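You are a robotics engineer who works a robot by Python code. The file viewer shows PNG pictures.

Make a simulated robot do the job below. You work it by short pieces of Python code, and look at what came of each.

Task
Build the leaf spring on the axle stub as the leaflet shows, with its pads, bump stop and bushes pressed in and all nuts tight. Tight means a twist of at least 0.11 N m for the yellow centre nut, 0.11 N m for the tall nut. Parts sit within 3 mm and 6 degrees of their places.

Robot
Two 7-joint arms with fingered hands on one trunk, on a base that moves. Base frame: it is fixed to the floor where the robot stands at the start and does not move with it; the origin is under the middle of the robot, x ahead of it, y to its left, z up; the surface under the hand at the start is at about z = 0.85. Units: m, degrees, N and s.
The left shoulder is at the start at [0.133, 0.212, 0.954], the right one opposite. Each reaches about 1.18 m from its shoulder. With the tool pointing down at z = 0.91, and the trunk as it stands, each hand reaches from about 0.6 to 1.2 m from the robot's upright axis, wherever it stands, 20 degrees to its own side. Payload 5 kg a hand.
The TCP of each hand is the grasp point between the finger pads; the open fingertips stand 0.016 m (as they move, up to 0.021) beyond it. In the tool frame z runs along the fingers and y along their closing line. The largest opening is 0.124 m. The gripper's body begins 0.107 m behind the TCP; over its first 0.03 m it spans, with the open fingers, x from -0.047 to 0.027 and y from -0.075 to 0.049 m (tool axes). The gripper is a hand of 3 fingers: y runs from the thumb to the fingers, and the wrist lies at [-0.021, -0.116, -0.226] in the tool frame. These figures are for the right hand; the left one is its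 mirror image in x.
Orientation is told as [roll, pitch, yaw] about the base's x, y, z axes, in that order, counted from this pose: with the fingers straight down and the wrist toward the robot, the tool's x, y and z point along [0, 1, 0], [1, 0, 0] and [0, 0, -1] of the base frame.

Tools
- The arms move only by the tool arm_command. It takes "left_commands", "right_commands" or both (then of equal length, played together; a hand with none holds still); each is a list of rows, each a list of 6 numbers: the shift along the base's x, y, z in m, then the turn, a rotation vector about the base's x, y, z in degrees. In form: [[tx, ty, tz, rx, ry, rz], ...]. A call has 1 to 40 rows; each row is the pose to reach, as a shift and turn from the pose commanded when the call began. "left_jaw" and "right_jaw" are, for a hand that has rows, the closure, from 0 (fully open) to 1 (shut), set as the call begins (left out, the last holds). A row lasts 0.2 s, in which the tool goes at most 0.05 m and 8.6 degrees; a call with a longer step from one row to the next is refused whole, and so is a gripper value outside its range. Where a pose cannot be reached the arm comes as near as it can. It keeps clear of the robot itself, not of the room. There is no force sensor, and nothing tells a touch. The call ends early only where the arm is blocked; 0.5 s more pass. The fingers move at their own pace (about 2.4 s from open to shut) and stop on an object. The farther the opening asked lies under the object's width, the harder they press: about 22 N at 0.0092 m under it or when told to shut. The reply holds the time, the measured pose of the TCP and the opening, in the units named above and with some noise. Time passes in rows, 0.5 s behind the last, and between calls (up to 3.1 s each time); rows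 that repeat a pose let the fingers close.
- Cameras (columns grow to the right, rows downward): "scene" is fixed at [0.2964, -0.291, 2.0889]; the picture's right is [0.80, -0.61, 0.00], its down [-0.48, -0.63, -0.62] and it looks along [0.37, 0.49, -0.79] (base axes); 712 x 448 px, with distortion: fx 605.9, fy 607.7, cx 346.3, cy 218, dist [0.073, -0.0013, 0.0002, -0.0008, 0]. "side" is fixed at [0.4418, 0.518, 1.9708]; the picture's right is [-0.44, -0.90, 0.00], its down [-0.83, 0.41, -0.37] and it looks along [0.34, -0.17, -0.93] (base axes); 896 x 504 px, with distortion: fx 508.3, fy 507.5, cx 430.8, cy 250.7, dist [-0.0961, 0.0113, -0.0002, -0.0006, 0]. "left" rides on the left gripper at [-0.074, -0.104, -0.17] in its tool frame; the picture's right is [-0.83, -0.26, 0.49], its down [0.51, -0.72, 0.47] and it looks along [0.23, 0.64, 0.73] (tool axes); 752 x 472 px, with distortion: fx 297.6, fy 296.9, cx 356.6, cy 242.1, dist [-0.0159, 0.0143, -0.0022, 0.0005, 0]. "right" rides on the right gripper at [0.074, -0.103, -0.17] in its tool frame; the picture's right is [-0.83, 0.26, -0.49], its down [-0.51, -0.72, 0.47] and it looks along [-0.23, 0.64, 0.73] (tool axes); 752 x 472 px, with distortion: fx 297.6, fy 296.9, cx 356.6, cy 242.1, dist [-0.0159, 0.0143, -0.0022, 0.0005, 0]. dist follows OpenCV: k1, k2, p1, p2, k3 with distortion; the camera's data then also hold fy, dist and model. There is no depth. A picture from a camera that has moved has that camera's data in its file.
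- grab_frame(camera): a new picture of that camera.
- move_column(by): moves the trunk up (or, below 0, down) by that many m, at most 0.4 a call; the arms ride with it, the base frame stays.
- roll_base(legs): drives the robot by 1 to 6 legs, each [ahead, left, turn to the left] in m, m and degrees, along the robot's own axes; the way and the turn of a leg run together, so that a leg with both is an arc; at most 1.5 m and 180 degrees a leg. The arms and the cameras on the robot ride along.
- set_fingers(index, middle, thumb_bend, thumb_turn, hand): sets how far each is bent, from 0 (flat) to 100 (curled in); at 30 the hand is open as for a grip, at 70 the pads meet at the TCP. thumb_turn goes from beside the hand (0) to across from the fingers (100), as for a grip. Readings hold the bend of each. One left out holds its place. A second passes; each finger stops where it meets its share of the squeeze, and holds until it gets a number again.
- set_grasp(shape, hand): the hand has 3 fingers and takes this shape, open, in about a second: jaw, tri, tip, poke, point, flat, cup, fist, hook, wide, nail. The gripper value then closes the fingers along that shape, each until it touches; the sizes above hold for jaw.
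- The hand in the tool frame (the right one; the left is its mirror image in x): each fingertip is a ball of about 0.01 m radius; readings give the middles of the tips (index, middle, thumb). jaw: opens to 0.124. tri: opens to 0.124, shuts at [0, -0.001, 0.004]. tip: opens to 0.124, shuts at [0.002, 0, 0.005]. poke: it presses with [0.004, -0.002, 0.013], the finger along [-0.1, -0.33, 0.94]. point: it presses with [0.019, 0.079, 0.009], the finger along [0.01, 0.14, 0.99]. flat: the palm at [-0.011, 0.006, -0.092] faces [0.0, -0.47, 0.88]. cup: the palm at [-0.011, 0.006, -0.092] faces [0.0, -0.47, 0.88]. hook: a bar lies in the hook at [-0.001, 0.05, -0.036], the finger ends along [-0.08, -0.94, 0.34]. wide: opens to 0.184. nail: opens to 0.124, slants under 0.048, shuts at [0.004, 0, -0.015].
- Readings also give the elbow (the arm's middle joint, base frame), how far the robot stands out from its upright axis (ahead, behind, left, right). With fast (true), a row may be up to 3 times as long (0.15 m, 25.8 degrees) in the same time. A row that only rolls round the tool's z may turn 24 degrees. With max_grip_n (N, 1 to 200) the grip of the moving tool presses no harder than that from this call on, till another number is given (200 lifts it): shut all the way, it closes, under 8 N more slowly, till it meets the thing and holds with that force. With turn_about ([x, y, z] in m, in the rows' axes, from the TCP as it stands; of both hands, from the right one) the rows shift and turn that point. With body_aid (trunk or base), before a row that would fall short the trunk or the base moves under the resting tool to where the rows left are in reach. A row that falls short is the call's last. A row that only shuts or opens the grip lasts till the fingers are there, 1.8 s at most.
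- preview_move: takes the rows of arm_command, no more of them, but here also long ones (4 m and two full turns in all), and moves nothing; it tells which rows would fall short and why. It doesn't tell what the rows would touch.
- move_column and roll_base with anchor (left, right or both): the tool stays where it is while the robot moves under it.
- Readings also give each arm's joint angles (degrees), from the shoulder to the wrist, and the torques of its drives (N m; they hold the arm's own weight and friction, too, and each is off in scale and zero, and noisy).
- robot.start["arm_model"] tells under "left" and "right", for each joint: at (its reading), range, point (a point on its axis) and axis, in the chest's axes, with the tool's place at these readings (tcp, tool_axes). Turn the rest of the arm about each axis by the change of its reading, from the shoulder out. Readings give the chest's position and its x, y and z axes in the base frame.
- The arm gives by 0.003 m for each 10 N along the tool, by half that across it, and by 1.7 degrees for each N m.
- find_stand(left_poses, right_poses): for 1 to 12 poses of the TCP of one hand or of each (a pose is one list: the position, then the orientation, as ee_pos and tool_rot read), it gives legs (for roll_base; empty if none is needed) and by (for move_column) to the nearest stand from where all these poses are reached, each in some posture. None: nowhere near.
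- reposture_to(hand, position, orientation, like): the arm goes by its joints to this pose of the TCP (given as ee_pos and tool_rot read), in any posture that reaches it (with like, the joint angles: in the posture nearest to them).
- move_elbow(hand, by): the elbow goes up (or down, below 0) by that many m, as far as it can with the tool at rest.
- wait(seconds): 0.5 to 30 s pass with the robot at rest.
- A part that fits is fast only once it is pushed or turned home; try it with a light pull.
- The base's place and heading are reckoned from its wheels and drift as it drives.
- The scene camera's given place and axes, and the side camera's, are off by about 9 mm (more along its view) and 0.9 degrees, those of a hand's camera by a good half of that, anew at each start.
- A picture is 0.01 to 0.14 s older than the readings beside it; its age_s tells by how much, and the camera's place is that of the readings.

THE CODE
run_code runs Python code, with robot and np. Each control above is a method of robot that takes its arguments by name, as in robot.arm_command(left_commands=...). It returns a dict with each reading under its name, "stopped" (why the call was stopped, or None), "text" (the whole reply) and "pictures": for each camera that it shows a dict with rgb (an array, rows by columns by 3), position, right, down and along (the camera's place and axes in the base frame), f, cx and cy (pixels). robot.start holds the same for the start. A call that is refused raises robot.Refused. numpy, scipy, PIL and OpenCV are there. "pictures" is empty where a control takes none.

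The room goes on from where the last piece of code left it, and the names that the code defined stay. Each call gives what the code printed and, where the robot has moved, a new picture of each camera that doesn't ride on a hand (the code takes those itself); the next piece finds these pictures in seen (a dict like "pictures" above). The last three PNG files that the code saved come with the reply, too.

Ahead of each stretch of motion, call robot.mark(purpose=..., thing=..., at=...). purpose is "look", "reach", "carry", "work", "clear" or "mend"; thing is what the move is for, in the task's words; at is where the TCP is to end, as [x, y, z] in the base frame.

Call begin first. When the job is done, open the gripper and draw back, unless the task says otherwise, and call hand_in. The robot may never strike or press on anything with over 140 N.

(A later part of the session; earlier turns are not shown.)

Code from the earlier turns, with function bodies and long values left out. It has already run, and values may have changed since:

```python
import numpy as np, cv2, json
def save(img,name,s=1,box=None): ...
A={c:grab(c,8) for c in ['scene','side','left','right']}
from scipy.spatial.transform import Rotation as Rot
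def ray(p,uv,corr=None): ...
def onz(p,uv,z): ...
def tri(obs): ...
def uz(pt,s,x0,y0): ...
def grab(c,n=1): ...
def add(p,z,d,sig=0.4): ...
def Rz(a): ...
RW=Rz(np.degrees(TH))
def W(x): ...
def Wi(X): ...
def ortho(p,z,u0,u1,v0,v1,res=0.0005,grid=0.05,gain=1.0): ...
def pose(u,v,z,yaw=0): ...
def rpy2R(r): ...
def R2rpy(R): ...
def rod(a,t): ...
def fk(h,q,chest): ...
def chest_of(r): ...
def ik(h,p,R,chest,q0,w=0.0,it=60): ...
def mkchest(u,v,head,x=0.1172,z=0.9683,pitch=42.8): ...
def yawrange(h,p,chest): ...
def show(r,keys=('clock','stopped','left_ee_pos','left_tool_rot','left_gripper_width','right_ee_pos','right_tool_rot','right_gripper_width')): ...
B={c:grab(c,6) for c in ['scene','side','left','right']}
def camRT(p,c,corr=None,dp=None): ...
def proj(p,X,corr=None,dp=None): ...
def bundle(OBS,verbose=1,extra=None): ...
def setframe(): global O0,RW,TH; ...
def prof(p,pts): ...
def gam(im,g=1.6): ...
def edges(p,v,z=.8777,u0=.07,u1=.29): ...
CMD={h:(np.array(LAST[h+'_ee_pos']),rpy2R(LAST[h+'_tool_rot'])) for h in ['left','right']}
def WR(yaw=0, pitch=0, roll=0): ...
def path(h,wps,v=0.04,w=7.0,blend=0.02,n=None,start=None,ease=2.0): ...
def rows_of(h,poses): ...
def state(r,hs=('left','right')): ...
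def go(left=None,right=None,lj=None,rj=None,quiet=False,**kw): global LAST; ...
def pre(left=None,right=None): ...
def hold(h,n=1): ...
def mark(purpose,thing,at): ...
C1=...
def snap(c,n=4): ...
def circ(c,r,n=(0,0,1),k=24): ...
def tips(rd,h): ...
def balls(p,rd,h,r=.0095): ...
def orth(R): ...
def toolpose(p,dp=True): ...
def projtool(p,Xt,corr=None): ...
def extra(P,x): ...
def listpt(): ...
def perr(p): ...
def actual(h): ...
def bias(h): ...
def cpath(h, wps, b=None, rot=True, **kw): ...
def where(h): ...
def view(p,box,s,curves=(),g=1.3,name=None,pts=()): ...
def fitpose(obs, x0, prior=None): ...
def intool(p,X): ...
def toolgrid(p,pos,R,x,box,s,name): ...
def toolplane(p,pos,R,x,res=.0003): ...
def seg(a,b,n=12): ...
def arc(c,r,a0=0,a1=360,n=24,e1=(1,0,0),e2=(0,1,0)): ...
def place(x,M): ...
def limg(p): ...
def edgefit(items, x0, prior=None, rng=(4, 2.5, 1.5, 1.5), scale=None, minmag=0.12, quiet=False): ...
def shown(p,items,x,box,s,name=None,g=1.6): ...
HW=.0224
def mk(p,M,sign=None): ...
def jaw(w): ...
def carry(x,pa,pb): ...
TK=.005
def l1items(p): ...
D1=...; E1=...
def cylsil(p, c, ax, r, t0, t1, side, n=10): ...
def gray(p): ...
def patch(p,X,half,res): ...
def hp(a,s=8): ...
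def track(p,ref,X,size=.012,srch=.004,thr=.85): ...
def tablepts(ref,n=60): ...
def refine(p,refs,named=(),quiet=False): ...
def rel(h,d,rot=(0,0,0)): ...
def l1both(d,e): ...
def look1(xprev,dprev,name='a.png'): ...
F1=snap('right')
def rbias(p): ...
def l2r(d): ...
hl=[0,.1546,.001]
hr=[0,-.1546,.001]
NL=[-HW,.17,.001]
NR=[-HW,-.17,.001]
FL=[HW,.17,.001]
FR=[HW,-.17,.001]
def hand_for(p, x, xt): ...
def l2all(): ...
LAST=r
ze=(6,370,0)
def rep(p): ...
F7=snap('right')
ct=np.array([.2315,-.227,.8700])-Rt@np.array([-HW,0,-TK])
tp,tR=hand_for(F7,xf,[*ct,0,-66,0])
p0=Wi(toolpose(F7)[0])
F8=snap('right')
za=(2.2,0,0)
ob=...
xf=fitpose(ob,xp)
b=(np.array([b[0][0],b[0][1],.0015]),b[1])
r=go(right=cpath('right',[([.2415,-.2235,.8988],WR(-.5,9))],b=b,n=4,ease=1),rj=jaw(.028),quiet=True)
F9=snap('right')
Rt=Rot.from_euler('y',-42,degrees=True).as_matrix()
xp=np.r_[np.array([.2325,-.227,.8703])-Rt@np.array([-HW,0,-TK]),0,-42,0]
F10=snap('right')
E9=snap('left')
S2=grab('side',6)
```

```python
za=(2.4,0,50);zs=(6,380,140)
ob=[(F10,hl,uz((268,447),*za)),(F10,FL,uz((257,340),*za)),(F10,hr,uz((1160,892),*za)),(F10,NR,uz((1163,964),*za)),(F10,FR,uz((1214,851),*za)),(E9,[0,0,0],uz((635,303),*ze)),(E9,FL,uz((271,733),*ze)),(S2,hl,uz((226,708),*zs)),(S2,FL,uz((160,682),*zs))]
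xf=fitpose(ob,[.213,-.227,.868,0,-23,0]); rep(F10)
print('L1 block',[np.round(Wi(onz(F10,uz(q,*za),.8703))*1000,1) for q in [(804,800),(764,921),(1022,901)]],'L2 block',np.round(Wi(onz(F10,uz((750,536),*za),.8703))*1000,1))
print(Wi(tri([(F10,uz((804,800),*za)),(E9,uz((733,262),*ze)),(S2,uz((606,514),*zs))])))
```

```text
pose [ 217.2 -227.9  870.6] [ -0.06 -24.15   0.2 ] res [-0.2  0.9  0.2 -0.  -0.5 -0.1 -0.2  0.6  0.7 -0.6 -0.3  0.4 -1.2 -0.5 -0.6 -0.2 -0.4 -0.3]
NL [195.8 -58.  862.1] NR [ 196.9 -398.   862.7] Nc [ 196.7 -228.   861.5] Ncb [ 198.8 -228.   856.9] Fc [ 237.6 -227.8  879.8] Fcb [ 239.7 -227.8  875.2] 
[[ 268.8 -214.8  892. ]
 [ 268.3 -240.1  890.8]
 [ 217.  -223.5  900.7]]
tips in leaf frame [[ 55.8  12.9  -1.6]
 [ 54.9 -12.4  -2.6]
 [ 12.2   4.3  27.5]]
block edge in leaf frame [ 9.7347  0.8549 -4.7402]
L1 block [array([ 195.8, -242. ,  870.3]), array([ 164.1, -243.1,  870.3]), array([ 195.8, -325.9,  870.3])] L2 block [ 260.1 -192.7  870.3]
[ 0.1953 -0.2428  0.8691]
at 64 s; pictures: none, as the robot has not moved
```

```python
Rh=WR(0,-15); th=np.array([0.0003,-.0245,.003]); off=RW.T@Rh@th; print(off)
def tb(u,v,z): return np.array([u,v,z])-off
b=(np.array([-.0012,-.0015,.0015]),np.eye(3))
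mark('mend','second leaf: push it back up onto its rest',tb(.251,-.228,.884))
r=go(right=cpath('right',[(tb(.2205,-.228,.897),Rh),(tb(.2235,-.228,.8815),Rh)],b=b,v=.005,w=5,blend=.004),quiet=True); where('right'); print(r['right_joint torques'],r['right_fingertips'],r['right_gripper_width'])
r=go(right=cpath('right',[(tb(.238,-.228,.8815),Rh)],b=b,v=.004),quiet=True); where('right'); print(r['right_joint torques'],r['right_fingertips'],r['right_gripper_width'])
E9=snap('left');refine(E9,[E1],['uNL']);F11=snap('right'); refine(F11,[F7,F1],['pad1','r1','ph3','ph4'])
view(F11,(0,50,600,472),2,[place(xf,m) for m in l2all()],name='a.png',g=1.8); view(E9,(370,0,520,140),6,[place(xf,m) for m in l2all()]+balls(E9,LAST,'right'),g=1.8,name='b.png');
```

```text
[-0.0229  0.0003 -0.0092]
right true [ 242.3 -226.9  899.3] rpy [  0.21 -15.    -0.26] off cmd [-5.3 -0.1 10. ]
[26.09, 2.95, 14.08, -4.7, -0.23, -0.31, -0.49] [[0.0097, 0.0242, 0.0051], [-0.016, 0.0237, 0.0046], [0.0007, -0.0236, 0.0021]] 0.03
right true [ 253.  -227.2  901.8] rpy [  0.1  -14.1    0.05] off cmd [-9.1 -0.4 12.6]
[25.22, 3.06, 13.21, -8.35, -1.44, 0.36, -0.33] [[0.0097, 0.0242, 0.0051], [-0.016, 0.0237, 0.0046], [-0.0004, -0.0336, 0.0039]] 0.0295
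left refined n 28 dp [0.2 1.1 0.3] [-0.01 -0.1  -0.  ] med res 0.13
right refined n 11 dp [ 0.5 -0.1 -0.2] [-0.02  0.    0.15] med res 0.23
at 68 s; pictures: scene, side, a.png, b.png
```

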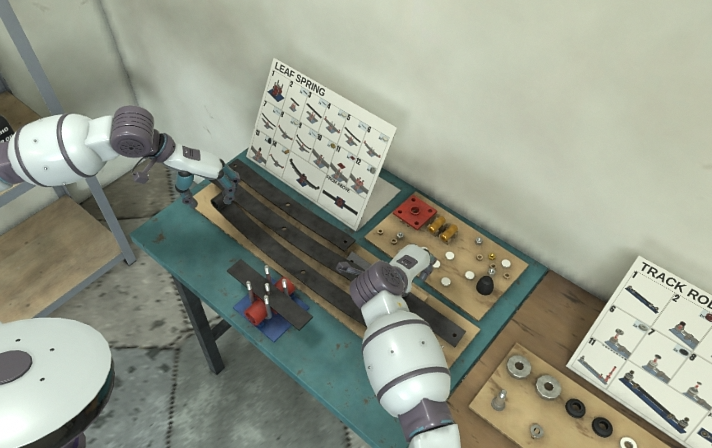

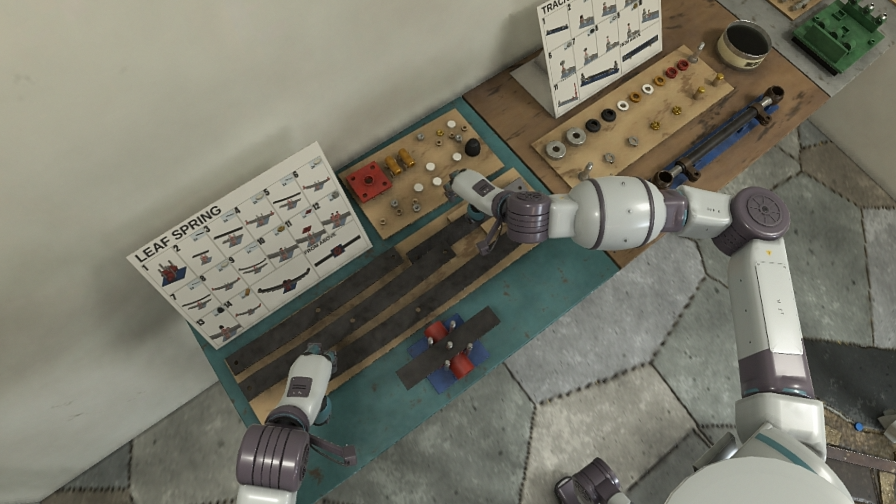

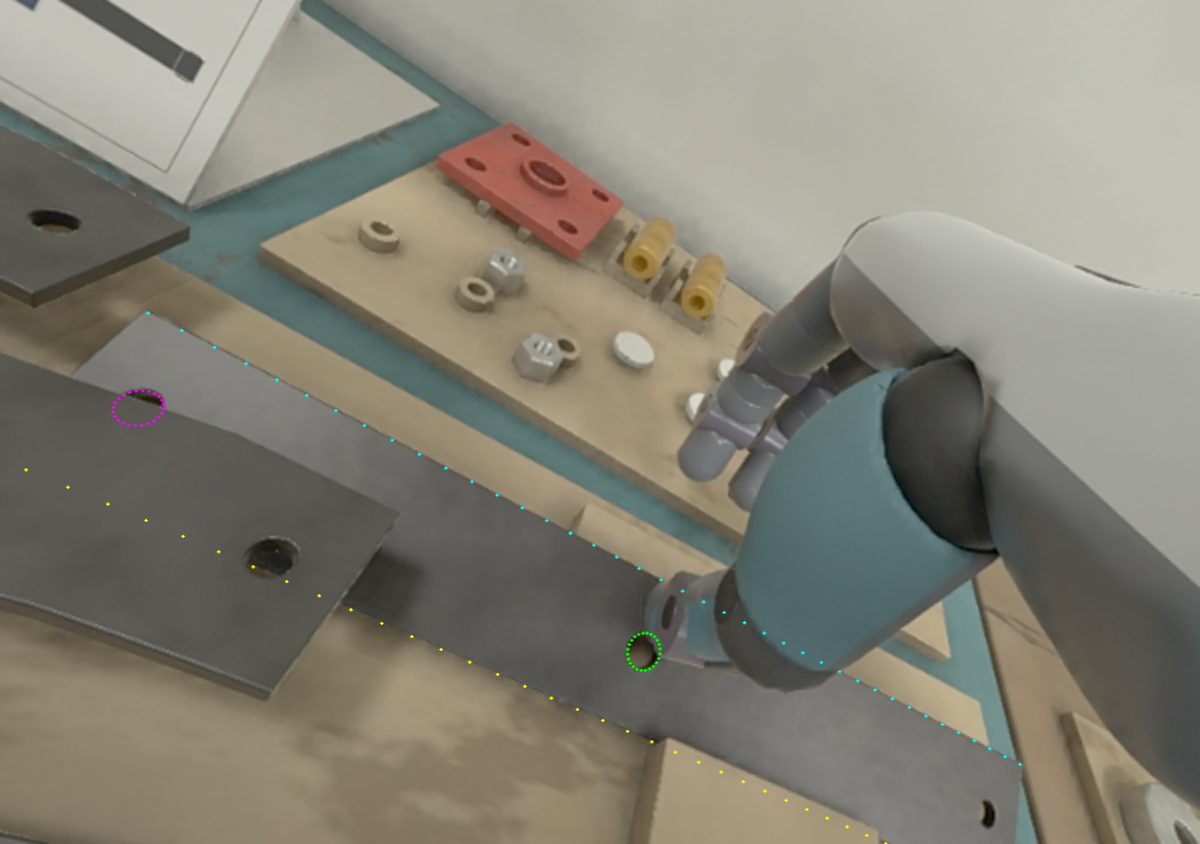

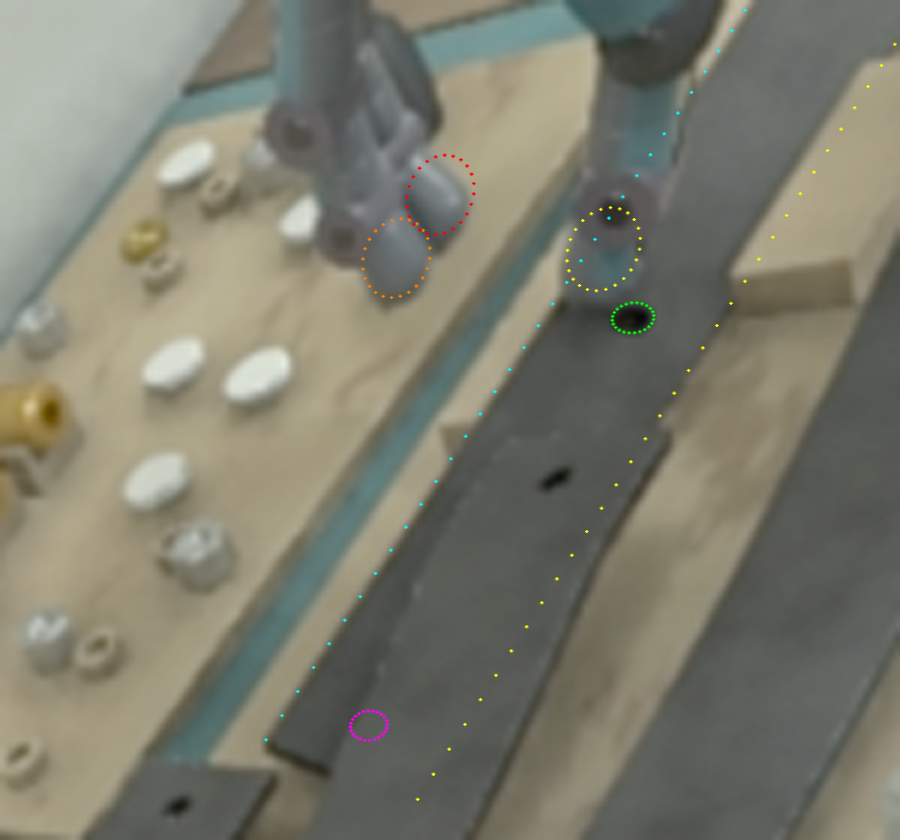

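```python
r=go(right=cpath('right',[(tb(.2255,-.228,.893),Rh),(tb(.2275,-.228,.899),Rh)],b=b,v=.006,blend=.003),quiet=True); where('right'); print(r['right_joint torques'],r['right_fingertips'],np.round(Wi(tips(r,'right')[2])*1000,1))
r=go(right=cpath('right',[(tb(.2285,-.228,.891),Rh),(tb(.238,-.228,.883),Rh)],b=b,v=.004,blend=.003),quiet=True); where('right'); print(r['right_joint torques'],r['right_fingertips'],np.round(Wi(tips(r,'right')[2])*1000,1))
E9=snap('left');refine(E9,[E1],['uNL']);F11=snap('right'); refine(F11,[F7,F1],['pad1','r1','ph3','ph4'])
xp=np.array([.2185,-.228,.8755,0,0,0])
view(F11,(0,50,600,472),2,[place(xp,m) for m in l2all()],name='a.png',g=1.8); view(E9,(370,0,520,140),6,[place(xp,m) for m in l2all()]+balls(E9,LAST,'right'),g=1.8,name='b.png');
```

```text
right true [ 249.4 -226.7  907.5] rpy [  0.04 -15.19  -0.23] off cmd [-2.2  0.1  0.7]
[34.78, 3.31, 21.91, -4.17, -1.41, 0.37, -0.28] [[0.0097, 0.0242, 0.0051], [-0.016, 0.0237, 0.0046], [0.0007, -0.0253, 0.0048]] [ 225.8 -227.   896. ]
right true [ 255.3 -226.2  903.2] rpy [  0.26 -14.22  -0.01] off cmd [-6.8  0.6 12.4]
[24.45, 3.44, 11.69, -8.28, -0.97, -0.03, -0.5] [[0.0097, 0.0242, 0.0051], [-0.016, 0.0237, 0.0046], [-0.0019, -0.0292, 0.0038]] [ 228.1 -228.9  892.1]
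left refined n 32 dp [-0.1  0.9 -0.3] [ 0.01 -0.06 -0.03] med res 0.12
right refined n 10 dp [-0.5 -0.7 -0.3] [-0.03  0.01 -0.01] med res 0.2
at 73 s; pictures: scene, side, a.png, b.png
```

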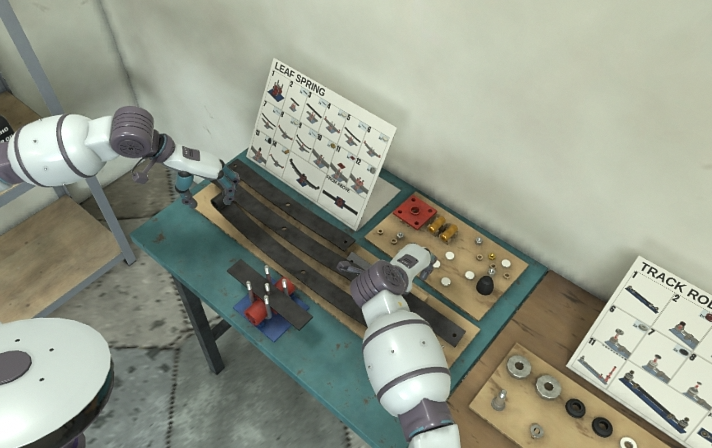

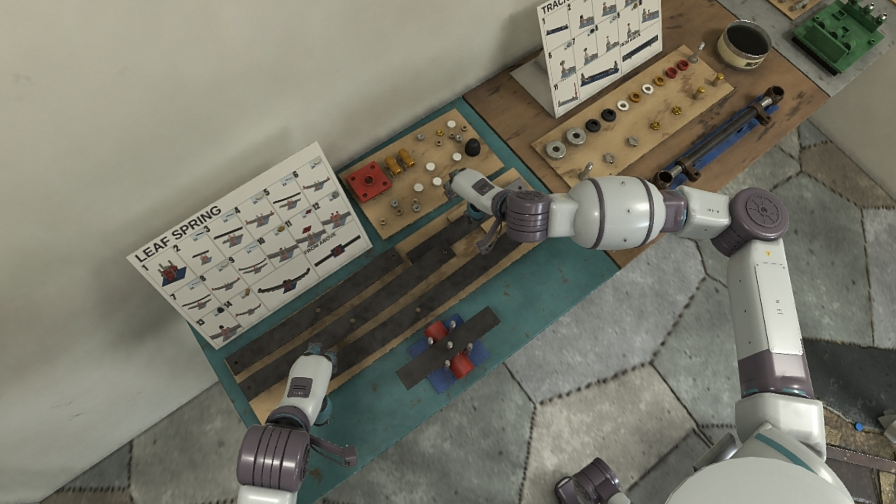

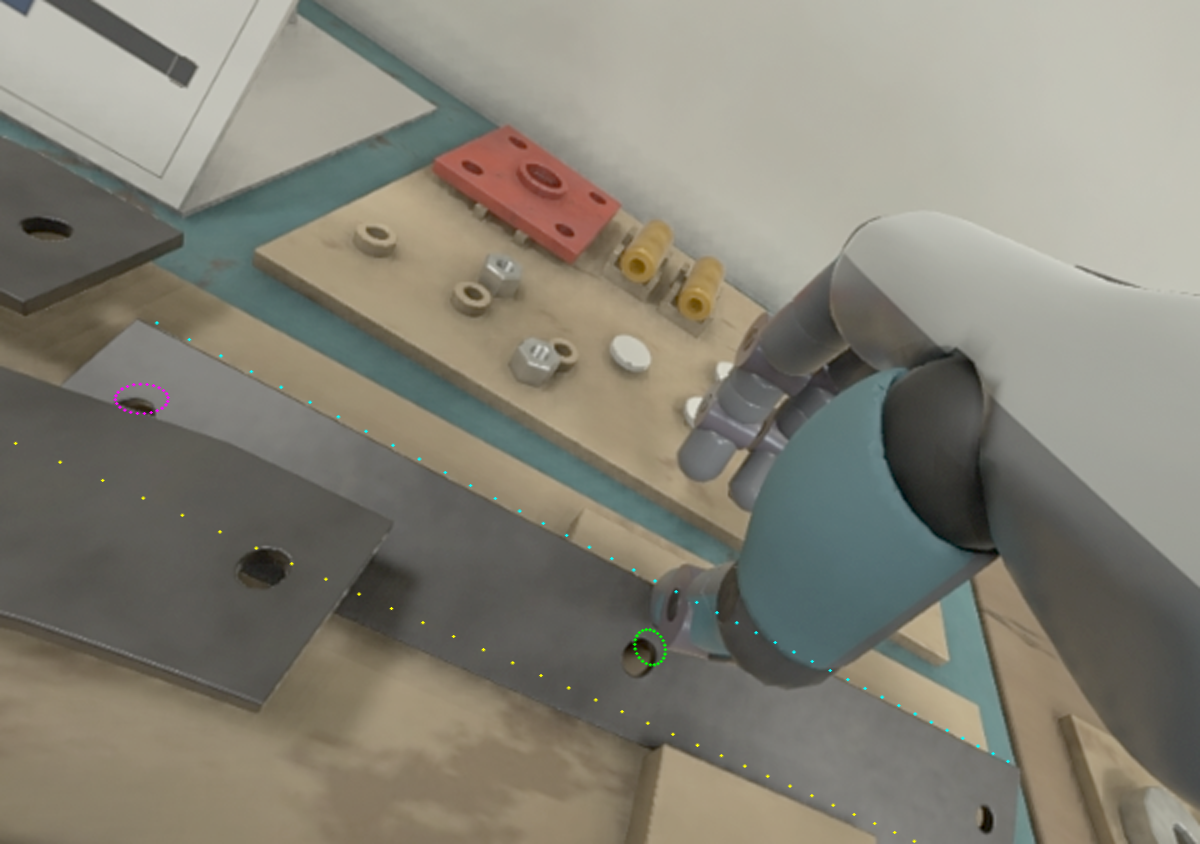

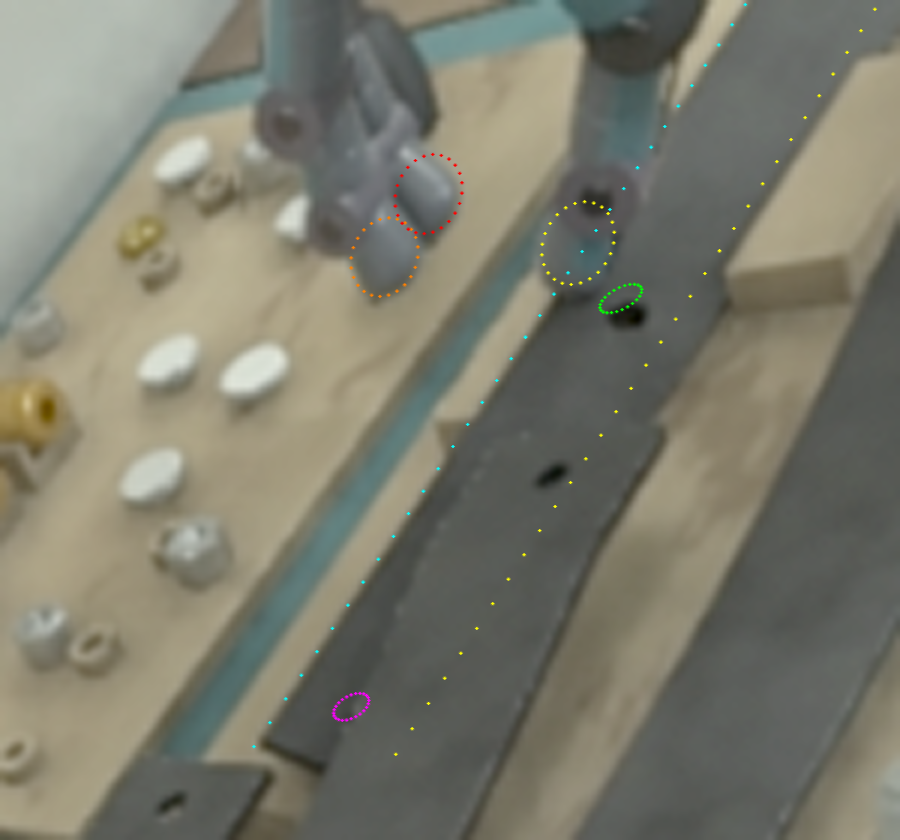

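```python
ip=intool(D1,tri([(D1,uz((823,820),4,130,150)),(E1,uz((1000,258),4,400,0))])); print('IP',ip,'tip',D1['rd']['right_fingertips'][2])
def onx(p,uv,x,hp_=None):
    hp_=hp_ or p;pos,R=toolpose(hp_);t,d=ray(p,uv);t=(t-pos)@R;d=d@R;return t+d*(x-t[0])/d[0]
print('idx DIP',onx(E1,uz((441,372),4,400,0),.0195,D1),'PIP',onx(E1,uz((371,261),4,400,0),.0195,D1),D1['rd']['right_fingertips'][0])
print('IP open',onx(B['right'],uz((637,795),2,0,0),ip[0]),'IP at 54',onx(C1,uz((208,860),5,290,190),ip[0]),'IP at 70',onx(F7,uz((820,660),2.4,0,50),ip[0]))
view(A['right'],(280,350,390,460),8,[circ(t,.0105,t-camRT(A['right'],'right')[1]) for t in [toolpose(A['right'])[0]+toolpose(A['right'])[1]@np.array(robot.start['right_fingertips'][2])]],name='a.png',g=1.8)
view(D1,(110,0,220,70),9,balls(D1,D1['rd'],'left'),name='b.png',g=1.8);
```

```text
IP [ 0.0098 -0.0409 -0.0174] tip [-0.0007, -0.0309, 0.0042]
idx DIP [ 0.0195  0.0398 -0.0099] PIP [ 0.0195  0.0493 -0.0376] [0.0076, 0.0279, 0.0045]
IP open [ 0.0098 -0.0631 -0.0128] IP at 54 [ 0.0098 -0.0445 -0.0144] IP at 70 [ 0.0098 -0.021  -0.0114]
at 73 s; pictures: a.png, b.png
```

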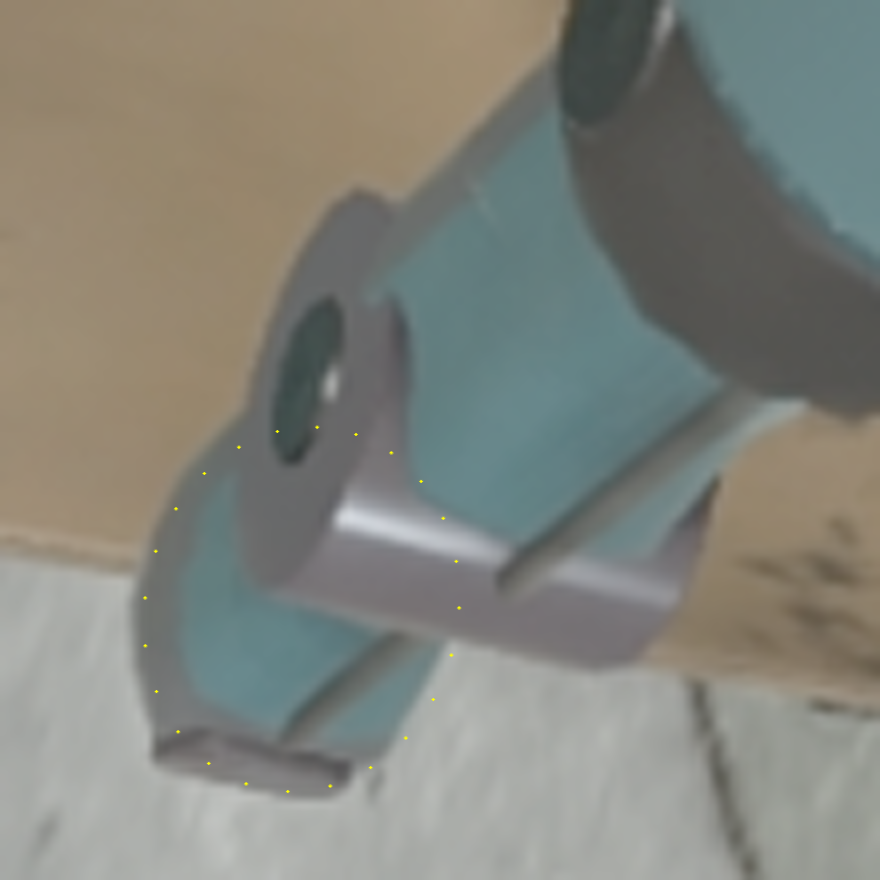

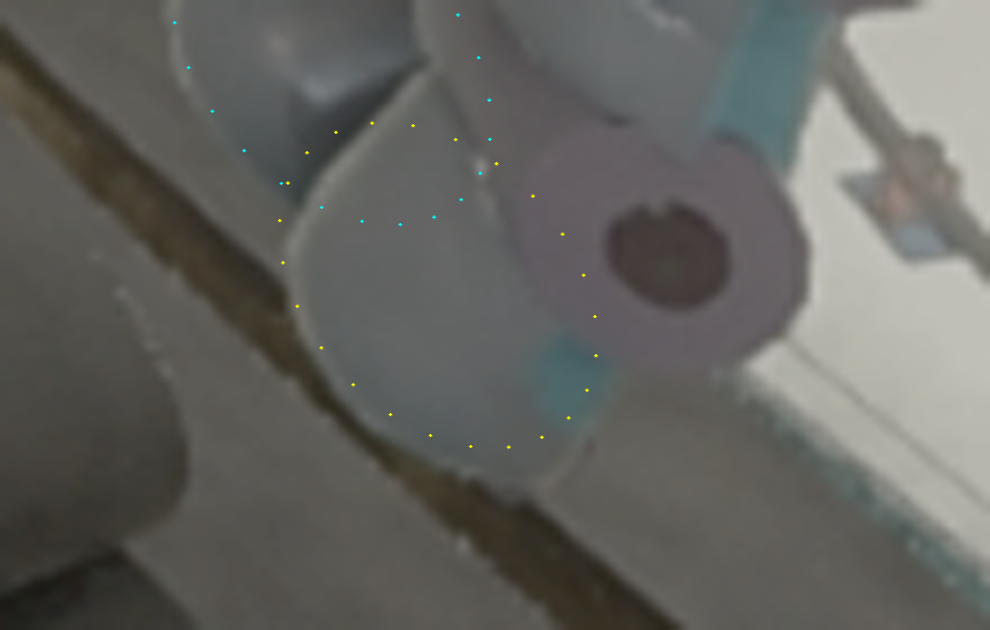

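```python
Rh=WR(0,-6); th=np.array([-.0005,-.0723,.002]); off=RW.T@Rh@th; print(off)
c=Wi(CMD['right'][0])
r=go(right=cpath('right',[([.252,-.228,.910],WR(0,-15)),(tb(.219,-.228,.902),Rh)],b=b,v=.012,w=4,blend=.008),quiet=True); where('right')
r=robot.set_fingers(thumb_bend=30,hand='right'); LAST=r; print(r['right_joint torques'],r['right_fingertips'],np.round(Wi(tips(r,'right'))*1000,1))
r=go(right=cpath('right',[(tb(.219,-.228,.888),Rh),(tb(.2215,-.228,.882),Rh),(tb(.240,-.228,.8835),Rh)],b=b,v=.004,blend=.003),quiet=True); where('right'); print(r['right_joint torques'],r['right_fingertips'],np.round(Wi(tips(r,'right')[2])*1000,1))
E9=snap('left');refine(E9,[E1],['uNL']);F11=snap('right'); refine(F11,[F7,F1],['pad1','r1','ph3','ph4'])
view(F11,(0,50,600,472),2,[place(xf,m) for m in l2all()],name='a.png',g=1.8); view(E9,(370,0,520,140),6,[place(xf,m) for m in l2all()]+balls(E9,LAST,'right'),g=1.8,name='b.png');
```

```text
[-0.0717 -0.0005 -0.0095]
right true [ 289.5 -227.9  909.9] rpy [-0.08 -6.35  0.08] off cmd [-2.4 -1.9 -0.1]
[39.42, 3.1, 21.81, -4.01, -1.0, 0.46, -0.33] [[0.0097, 0.0242, 0.0051], [-0.016, 0.0237, 0.0046], [-0.0066, -0.0681, 0.0027]] [[ 314.6 -217.4  907.1]
 [ 314.2 -243.1  907.6]
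 [ 222.7 -234.1  899.6]]
right true [ 309.1 -226.3  896.1] rpy [ 0.02 -5.64  0.1 ] off cmd [-3.8 -0.3  4.6]
[37.92, 2.93, 19.97, -5.67, -1.6, 0.94, -0.33] [[0.0097, 0.0242, 0.0051], [-0.016, 0.0237, 0.0046], [-0.0091, -0.0819, -0.0021]] [ 226.7 -235.3  887.7]
left refined n 27 dp [-0.5  1.4 -1.1] [ 0.07  0.01 -0.06] med res 0.12
right refined n 7 dp [-0.1 -0.3 -1.6] [-0.1   0.03  0.06] med res 0.35
at 79 s; pictures: scene, side, a.png, b.png
```

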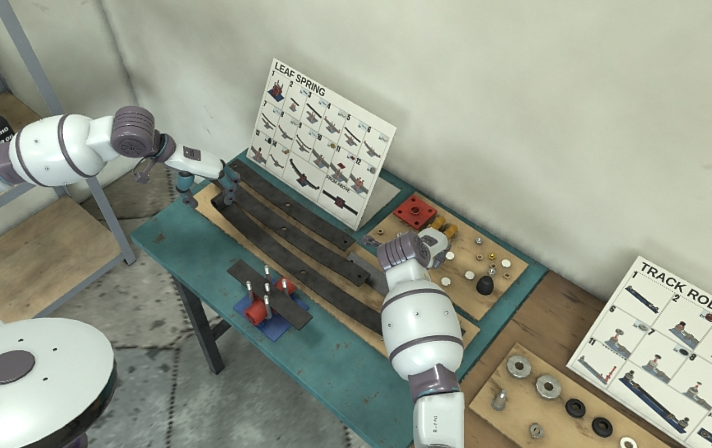

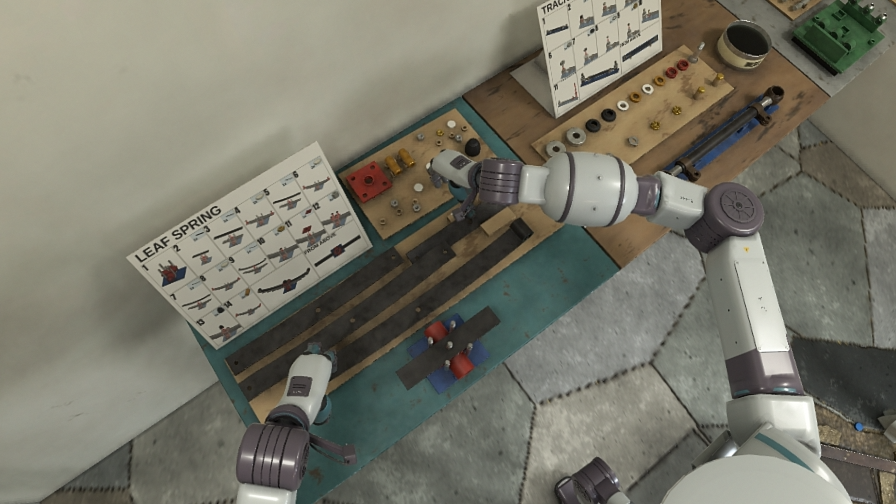

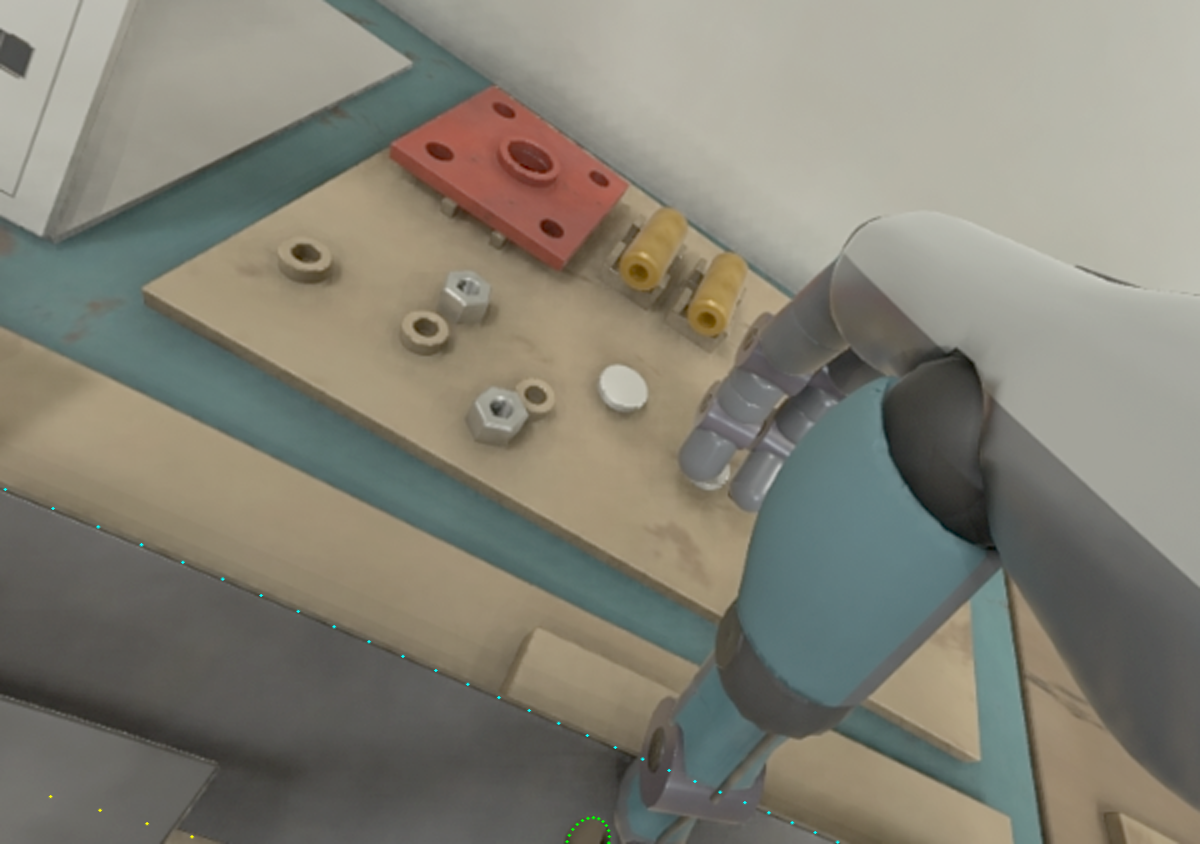

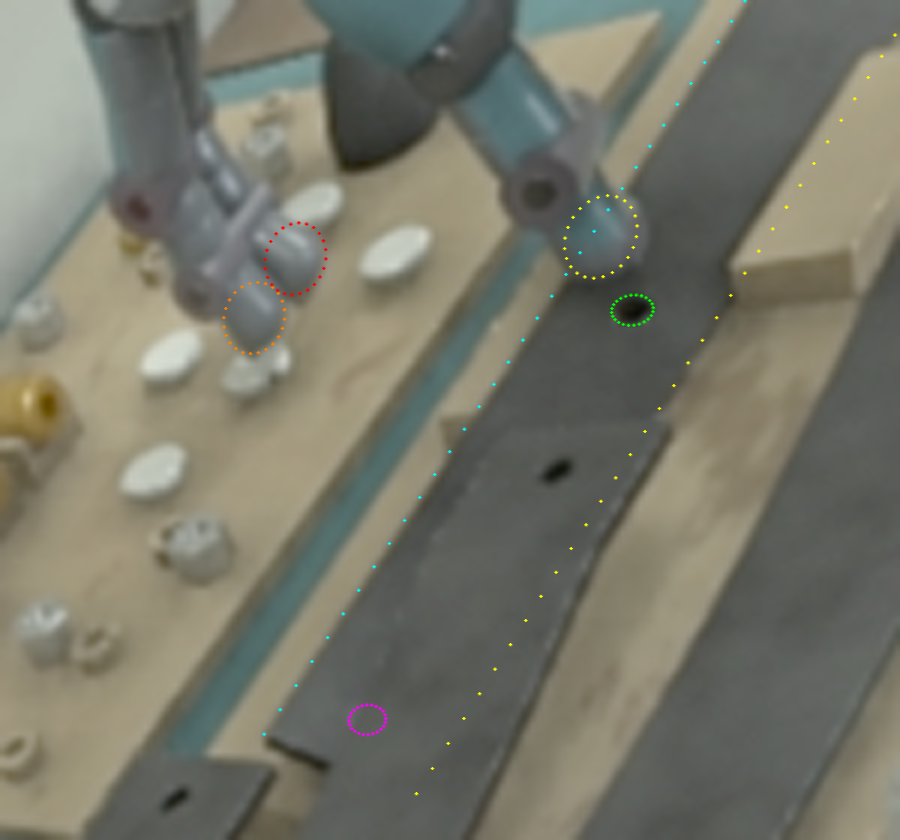

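```python
r=go(right=path('right',[rel('right',[9,3,-5])],v=.004),quiet=True); where('right'); print(r['right_joint torques'],r['right_fingertips'],np.round(Wi(tips(r,'right'))*1000,1))
E9=snap('left');refine(E9,[E1],['uNL'])
view(E9,(370,0,520,140),6,[place(xf,m) for m in l2all()]+balls(E9,LAST,'right'),g=1.8,name='b.png');
```

```text
right true [ 318.1 -222.2  895.4] rpy [-0.04 -4.93  0.06] off cmd [-3.8  0.8  8.9]
[33.22, 2.92, 15.73, -4.72, -0.87, 0.18, -0.45] [[0.0097, 0.0242, 0.0051], [-0.016, 0.0237, 0.0046], [-0.0109, -0.0726, 0.001]] [[ 342.5 -213.7  890.5]
 [ 342.  -239.4  891. ]
 [ 245.8 -234.3  886.5]]
left refined n 26 dp [-0.4  1.5 -1.1] [ 0.06  0.03 -0.06] med res 0.1
at 80 s; pictures: scene, side, b.png
```

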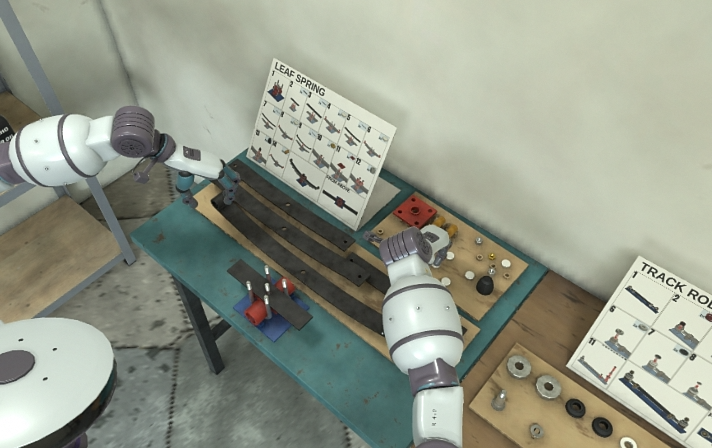

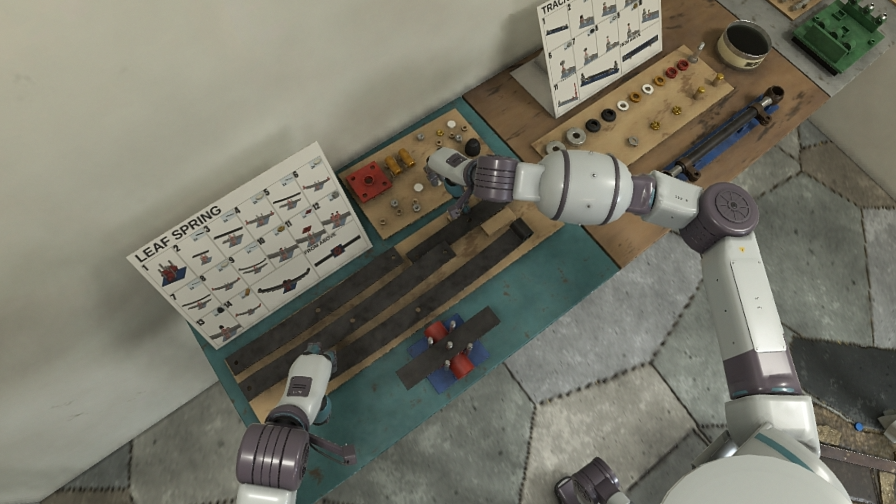

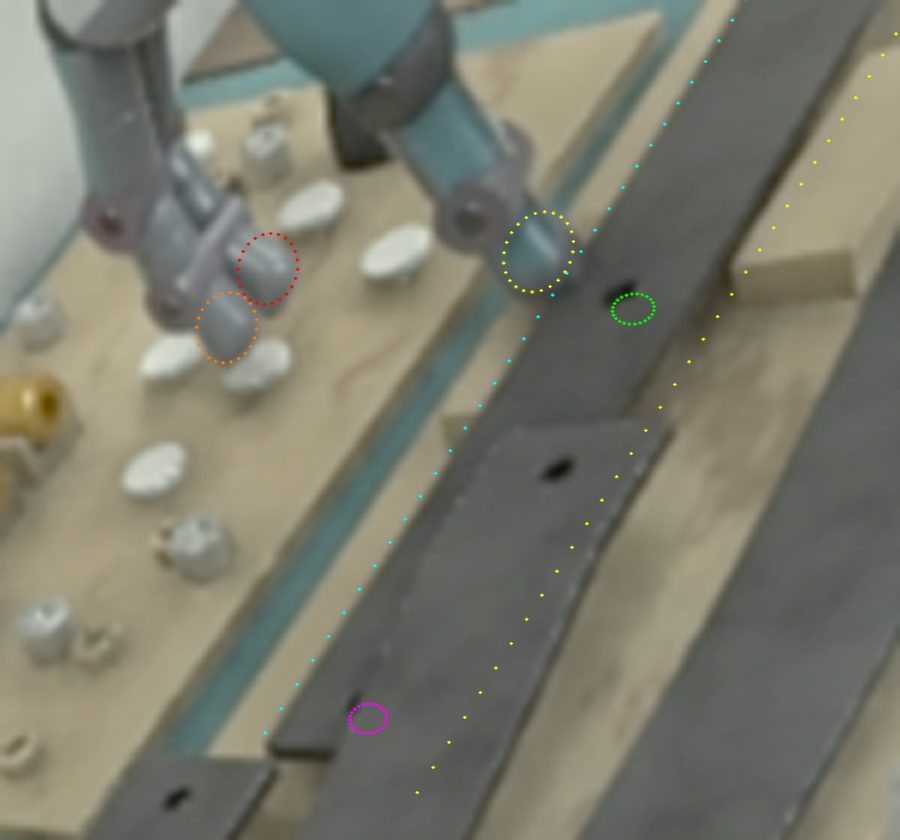

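```python
F12=snap('right'); refine(F12,[F7,F1,F11],['pad1','r1','ph3','ph4']);S2=grab('side',6);S3=grab('scene',6)
xp=np.array([.221,-.228,.8755,0,0,0])
view(F12,(0,200,600,472),2.4,[place(xp,m) for m in l2all()]+balls(F12,LAST,'right'),name='a.png',g=1.8)
save(np.hstack([view(S2,(390,160,540,280),6,[place(xp,m) for m in l2all()],g=1.8),view(S3,(430,290,490,350),12,[place(xp,m) for m in l2all()],g=1.8)]),'b.png')
view(E9,(400,0,500,140),8,[place(xp,m) for m in l2all()]+balls(E9,LAST,'right'),g=1.8,name='c.png');
```

```text
right refined n 12 dp [ 0.3 -1.1 -1.6] [-0.12  0.    0.02] med res 0.2
at 80 s; pictures: a.png, b.png, c.png
```

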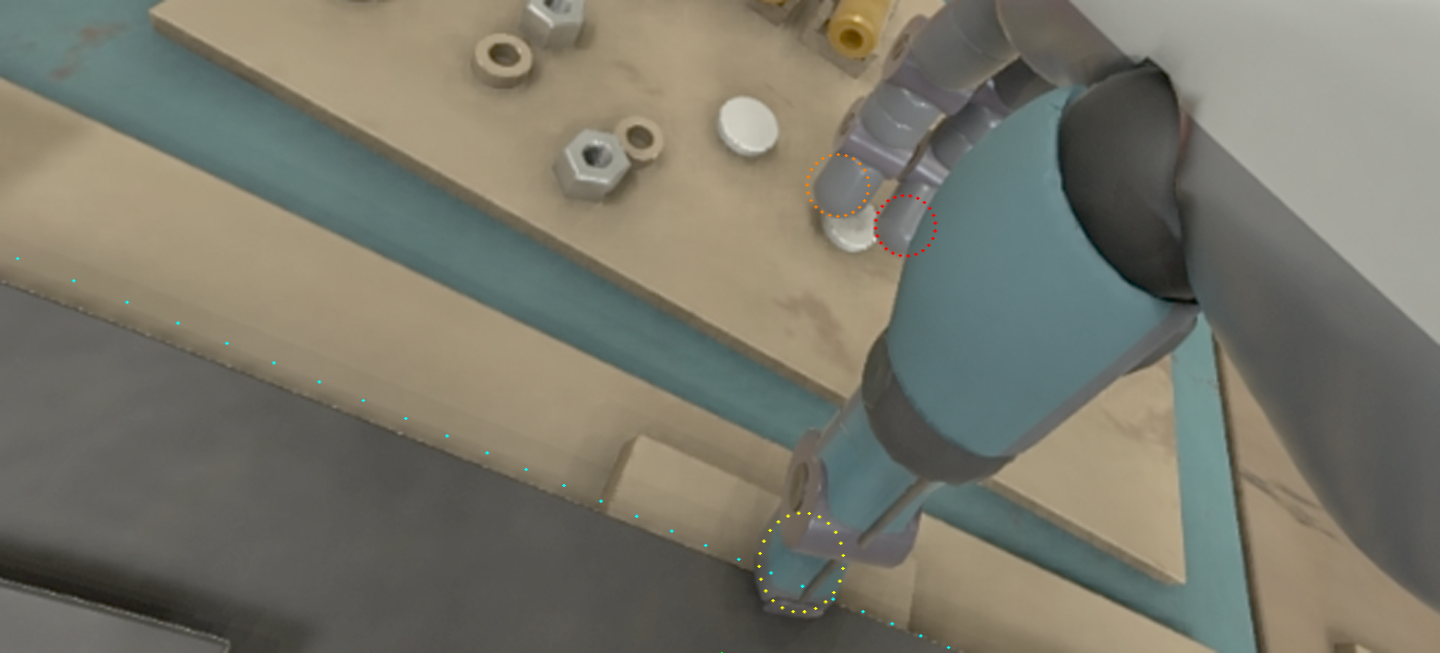

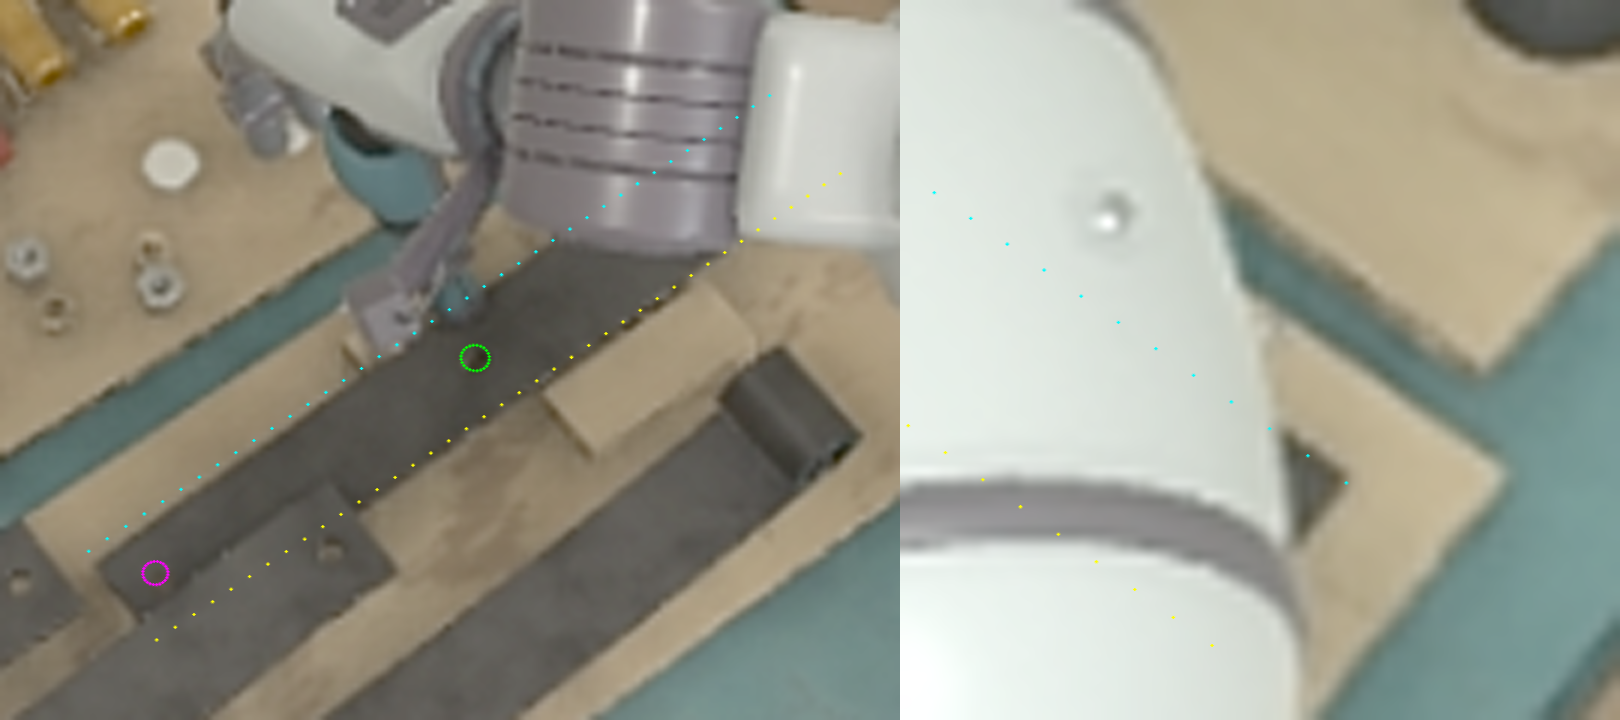

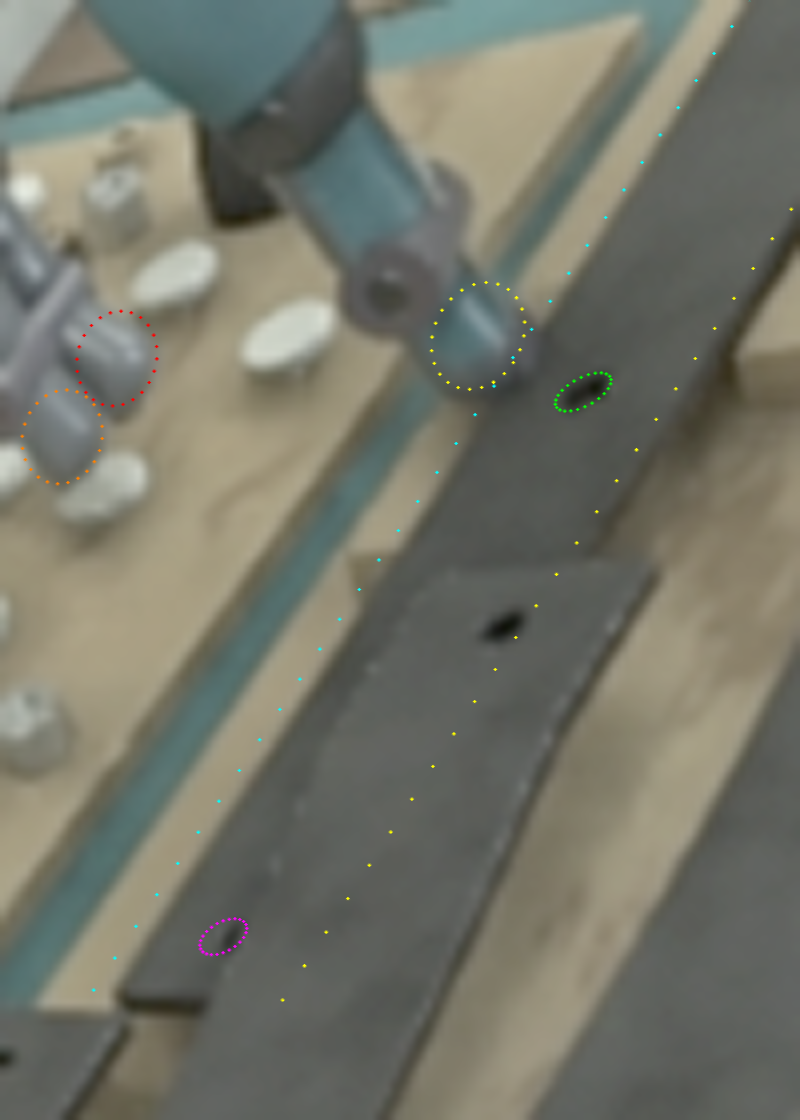

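```python
Rh=WR(0,-18.7); fm=np.array([-.0038,.0275,.0047]); off=RW.T@Rh@fm; print(off, RW.T@Rh@np.array([0,-.028,.003])-off)
c=Wi(CMD['right'][0])
r=go(right=path('right',[rel('right',[-5,0,12]),rel('right',[-12,0,30])],v=.005,blend=.004),quiet=True)
r=go(right=cpath('right',[(tb(.2345,-.228,.915),Rh)],b=b,n=9),rj=jaw(.0344),quiet=True); where('right'); print(r['right_joint torques'],r['right_fingertips'],np.round(Wi(tips(r,'right'))*1000,1))
E9=snap('left');refine(E9,[E1],['uNL']);F13=snap('right'); refine(F13,[F7,F1,F11],['pad1','r1','ph3','ph4'])
view(F13,(0,50,600,472),2,[place(xf,m) for m in l2all()],name='a.png',g=1.8); view(E9,(370,0,520,140),6,[place(xf,m) for m in l2all()]+balls(E9,LAST,'right'),g=1.8,name='b.png');
```

```text
[ 0.0276 -0.0038  0.0044] [-0.0531  0.0038 -0.0162]
right true [ 206.1 -223.   909.5] rpy [  0.03 -19.09  -0.11] off cmd [-2.  -0.3  0.4]
[33.35, 3.5, 21.39, -3.87, -1.4, 0.27, -0.34] [[0.0089, 0.0273, 0.0055], [-0.0166, 0.0266, 0.0053], [0.0013, -0.0286, 0.0046]] [[ 234.1 -214.4  913.3]
 [ 233.4 -239.9  913.2]
 [ 180.9 -221.8  896. ]]
left refined n 36 dp [-0.1  0.6 -0.9] [-0.03 -0.01  0.  ] med res 0.1
right refined n 7 dp [-0.  -0.4 -0.4] [-0.1   0.07  0.18] med res 0.13
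at 84 s; pictures: scene, side, a.png, b.png
```

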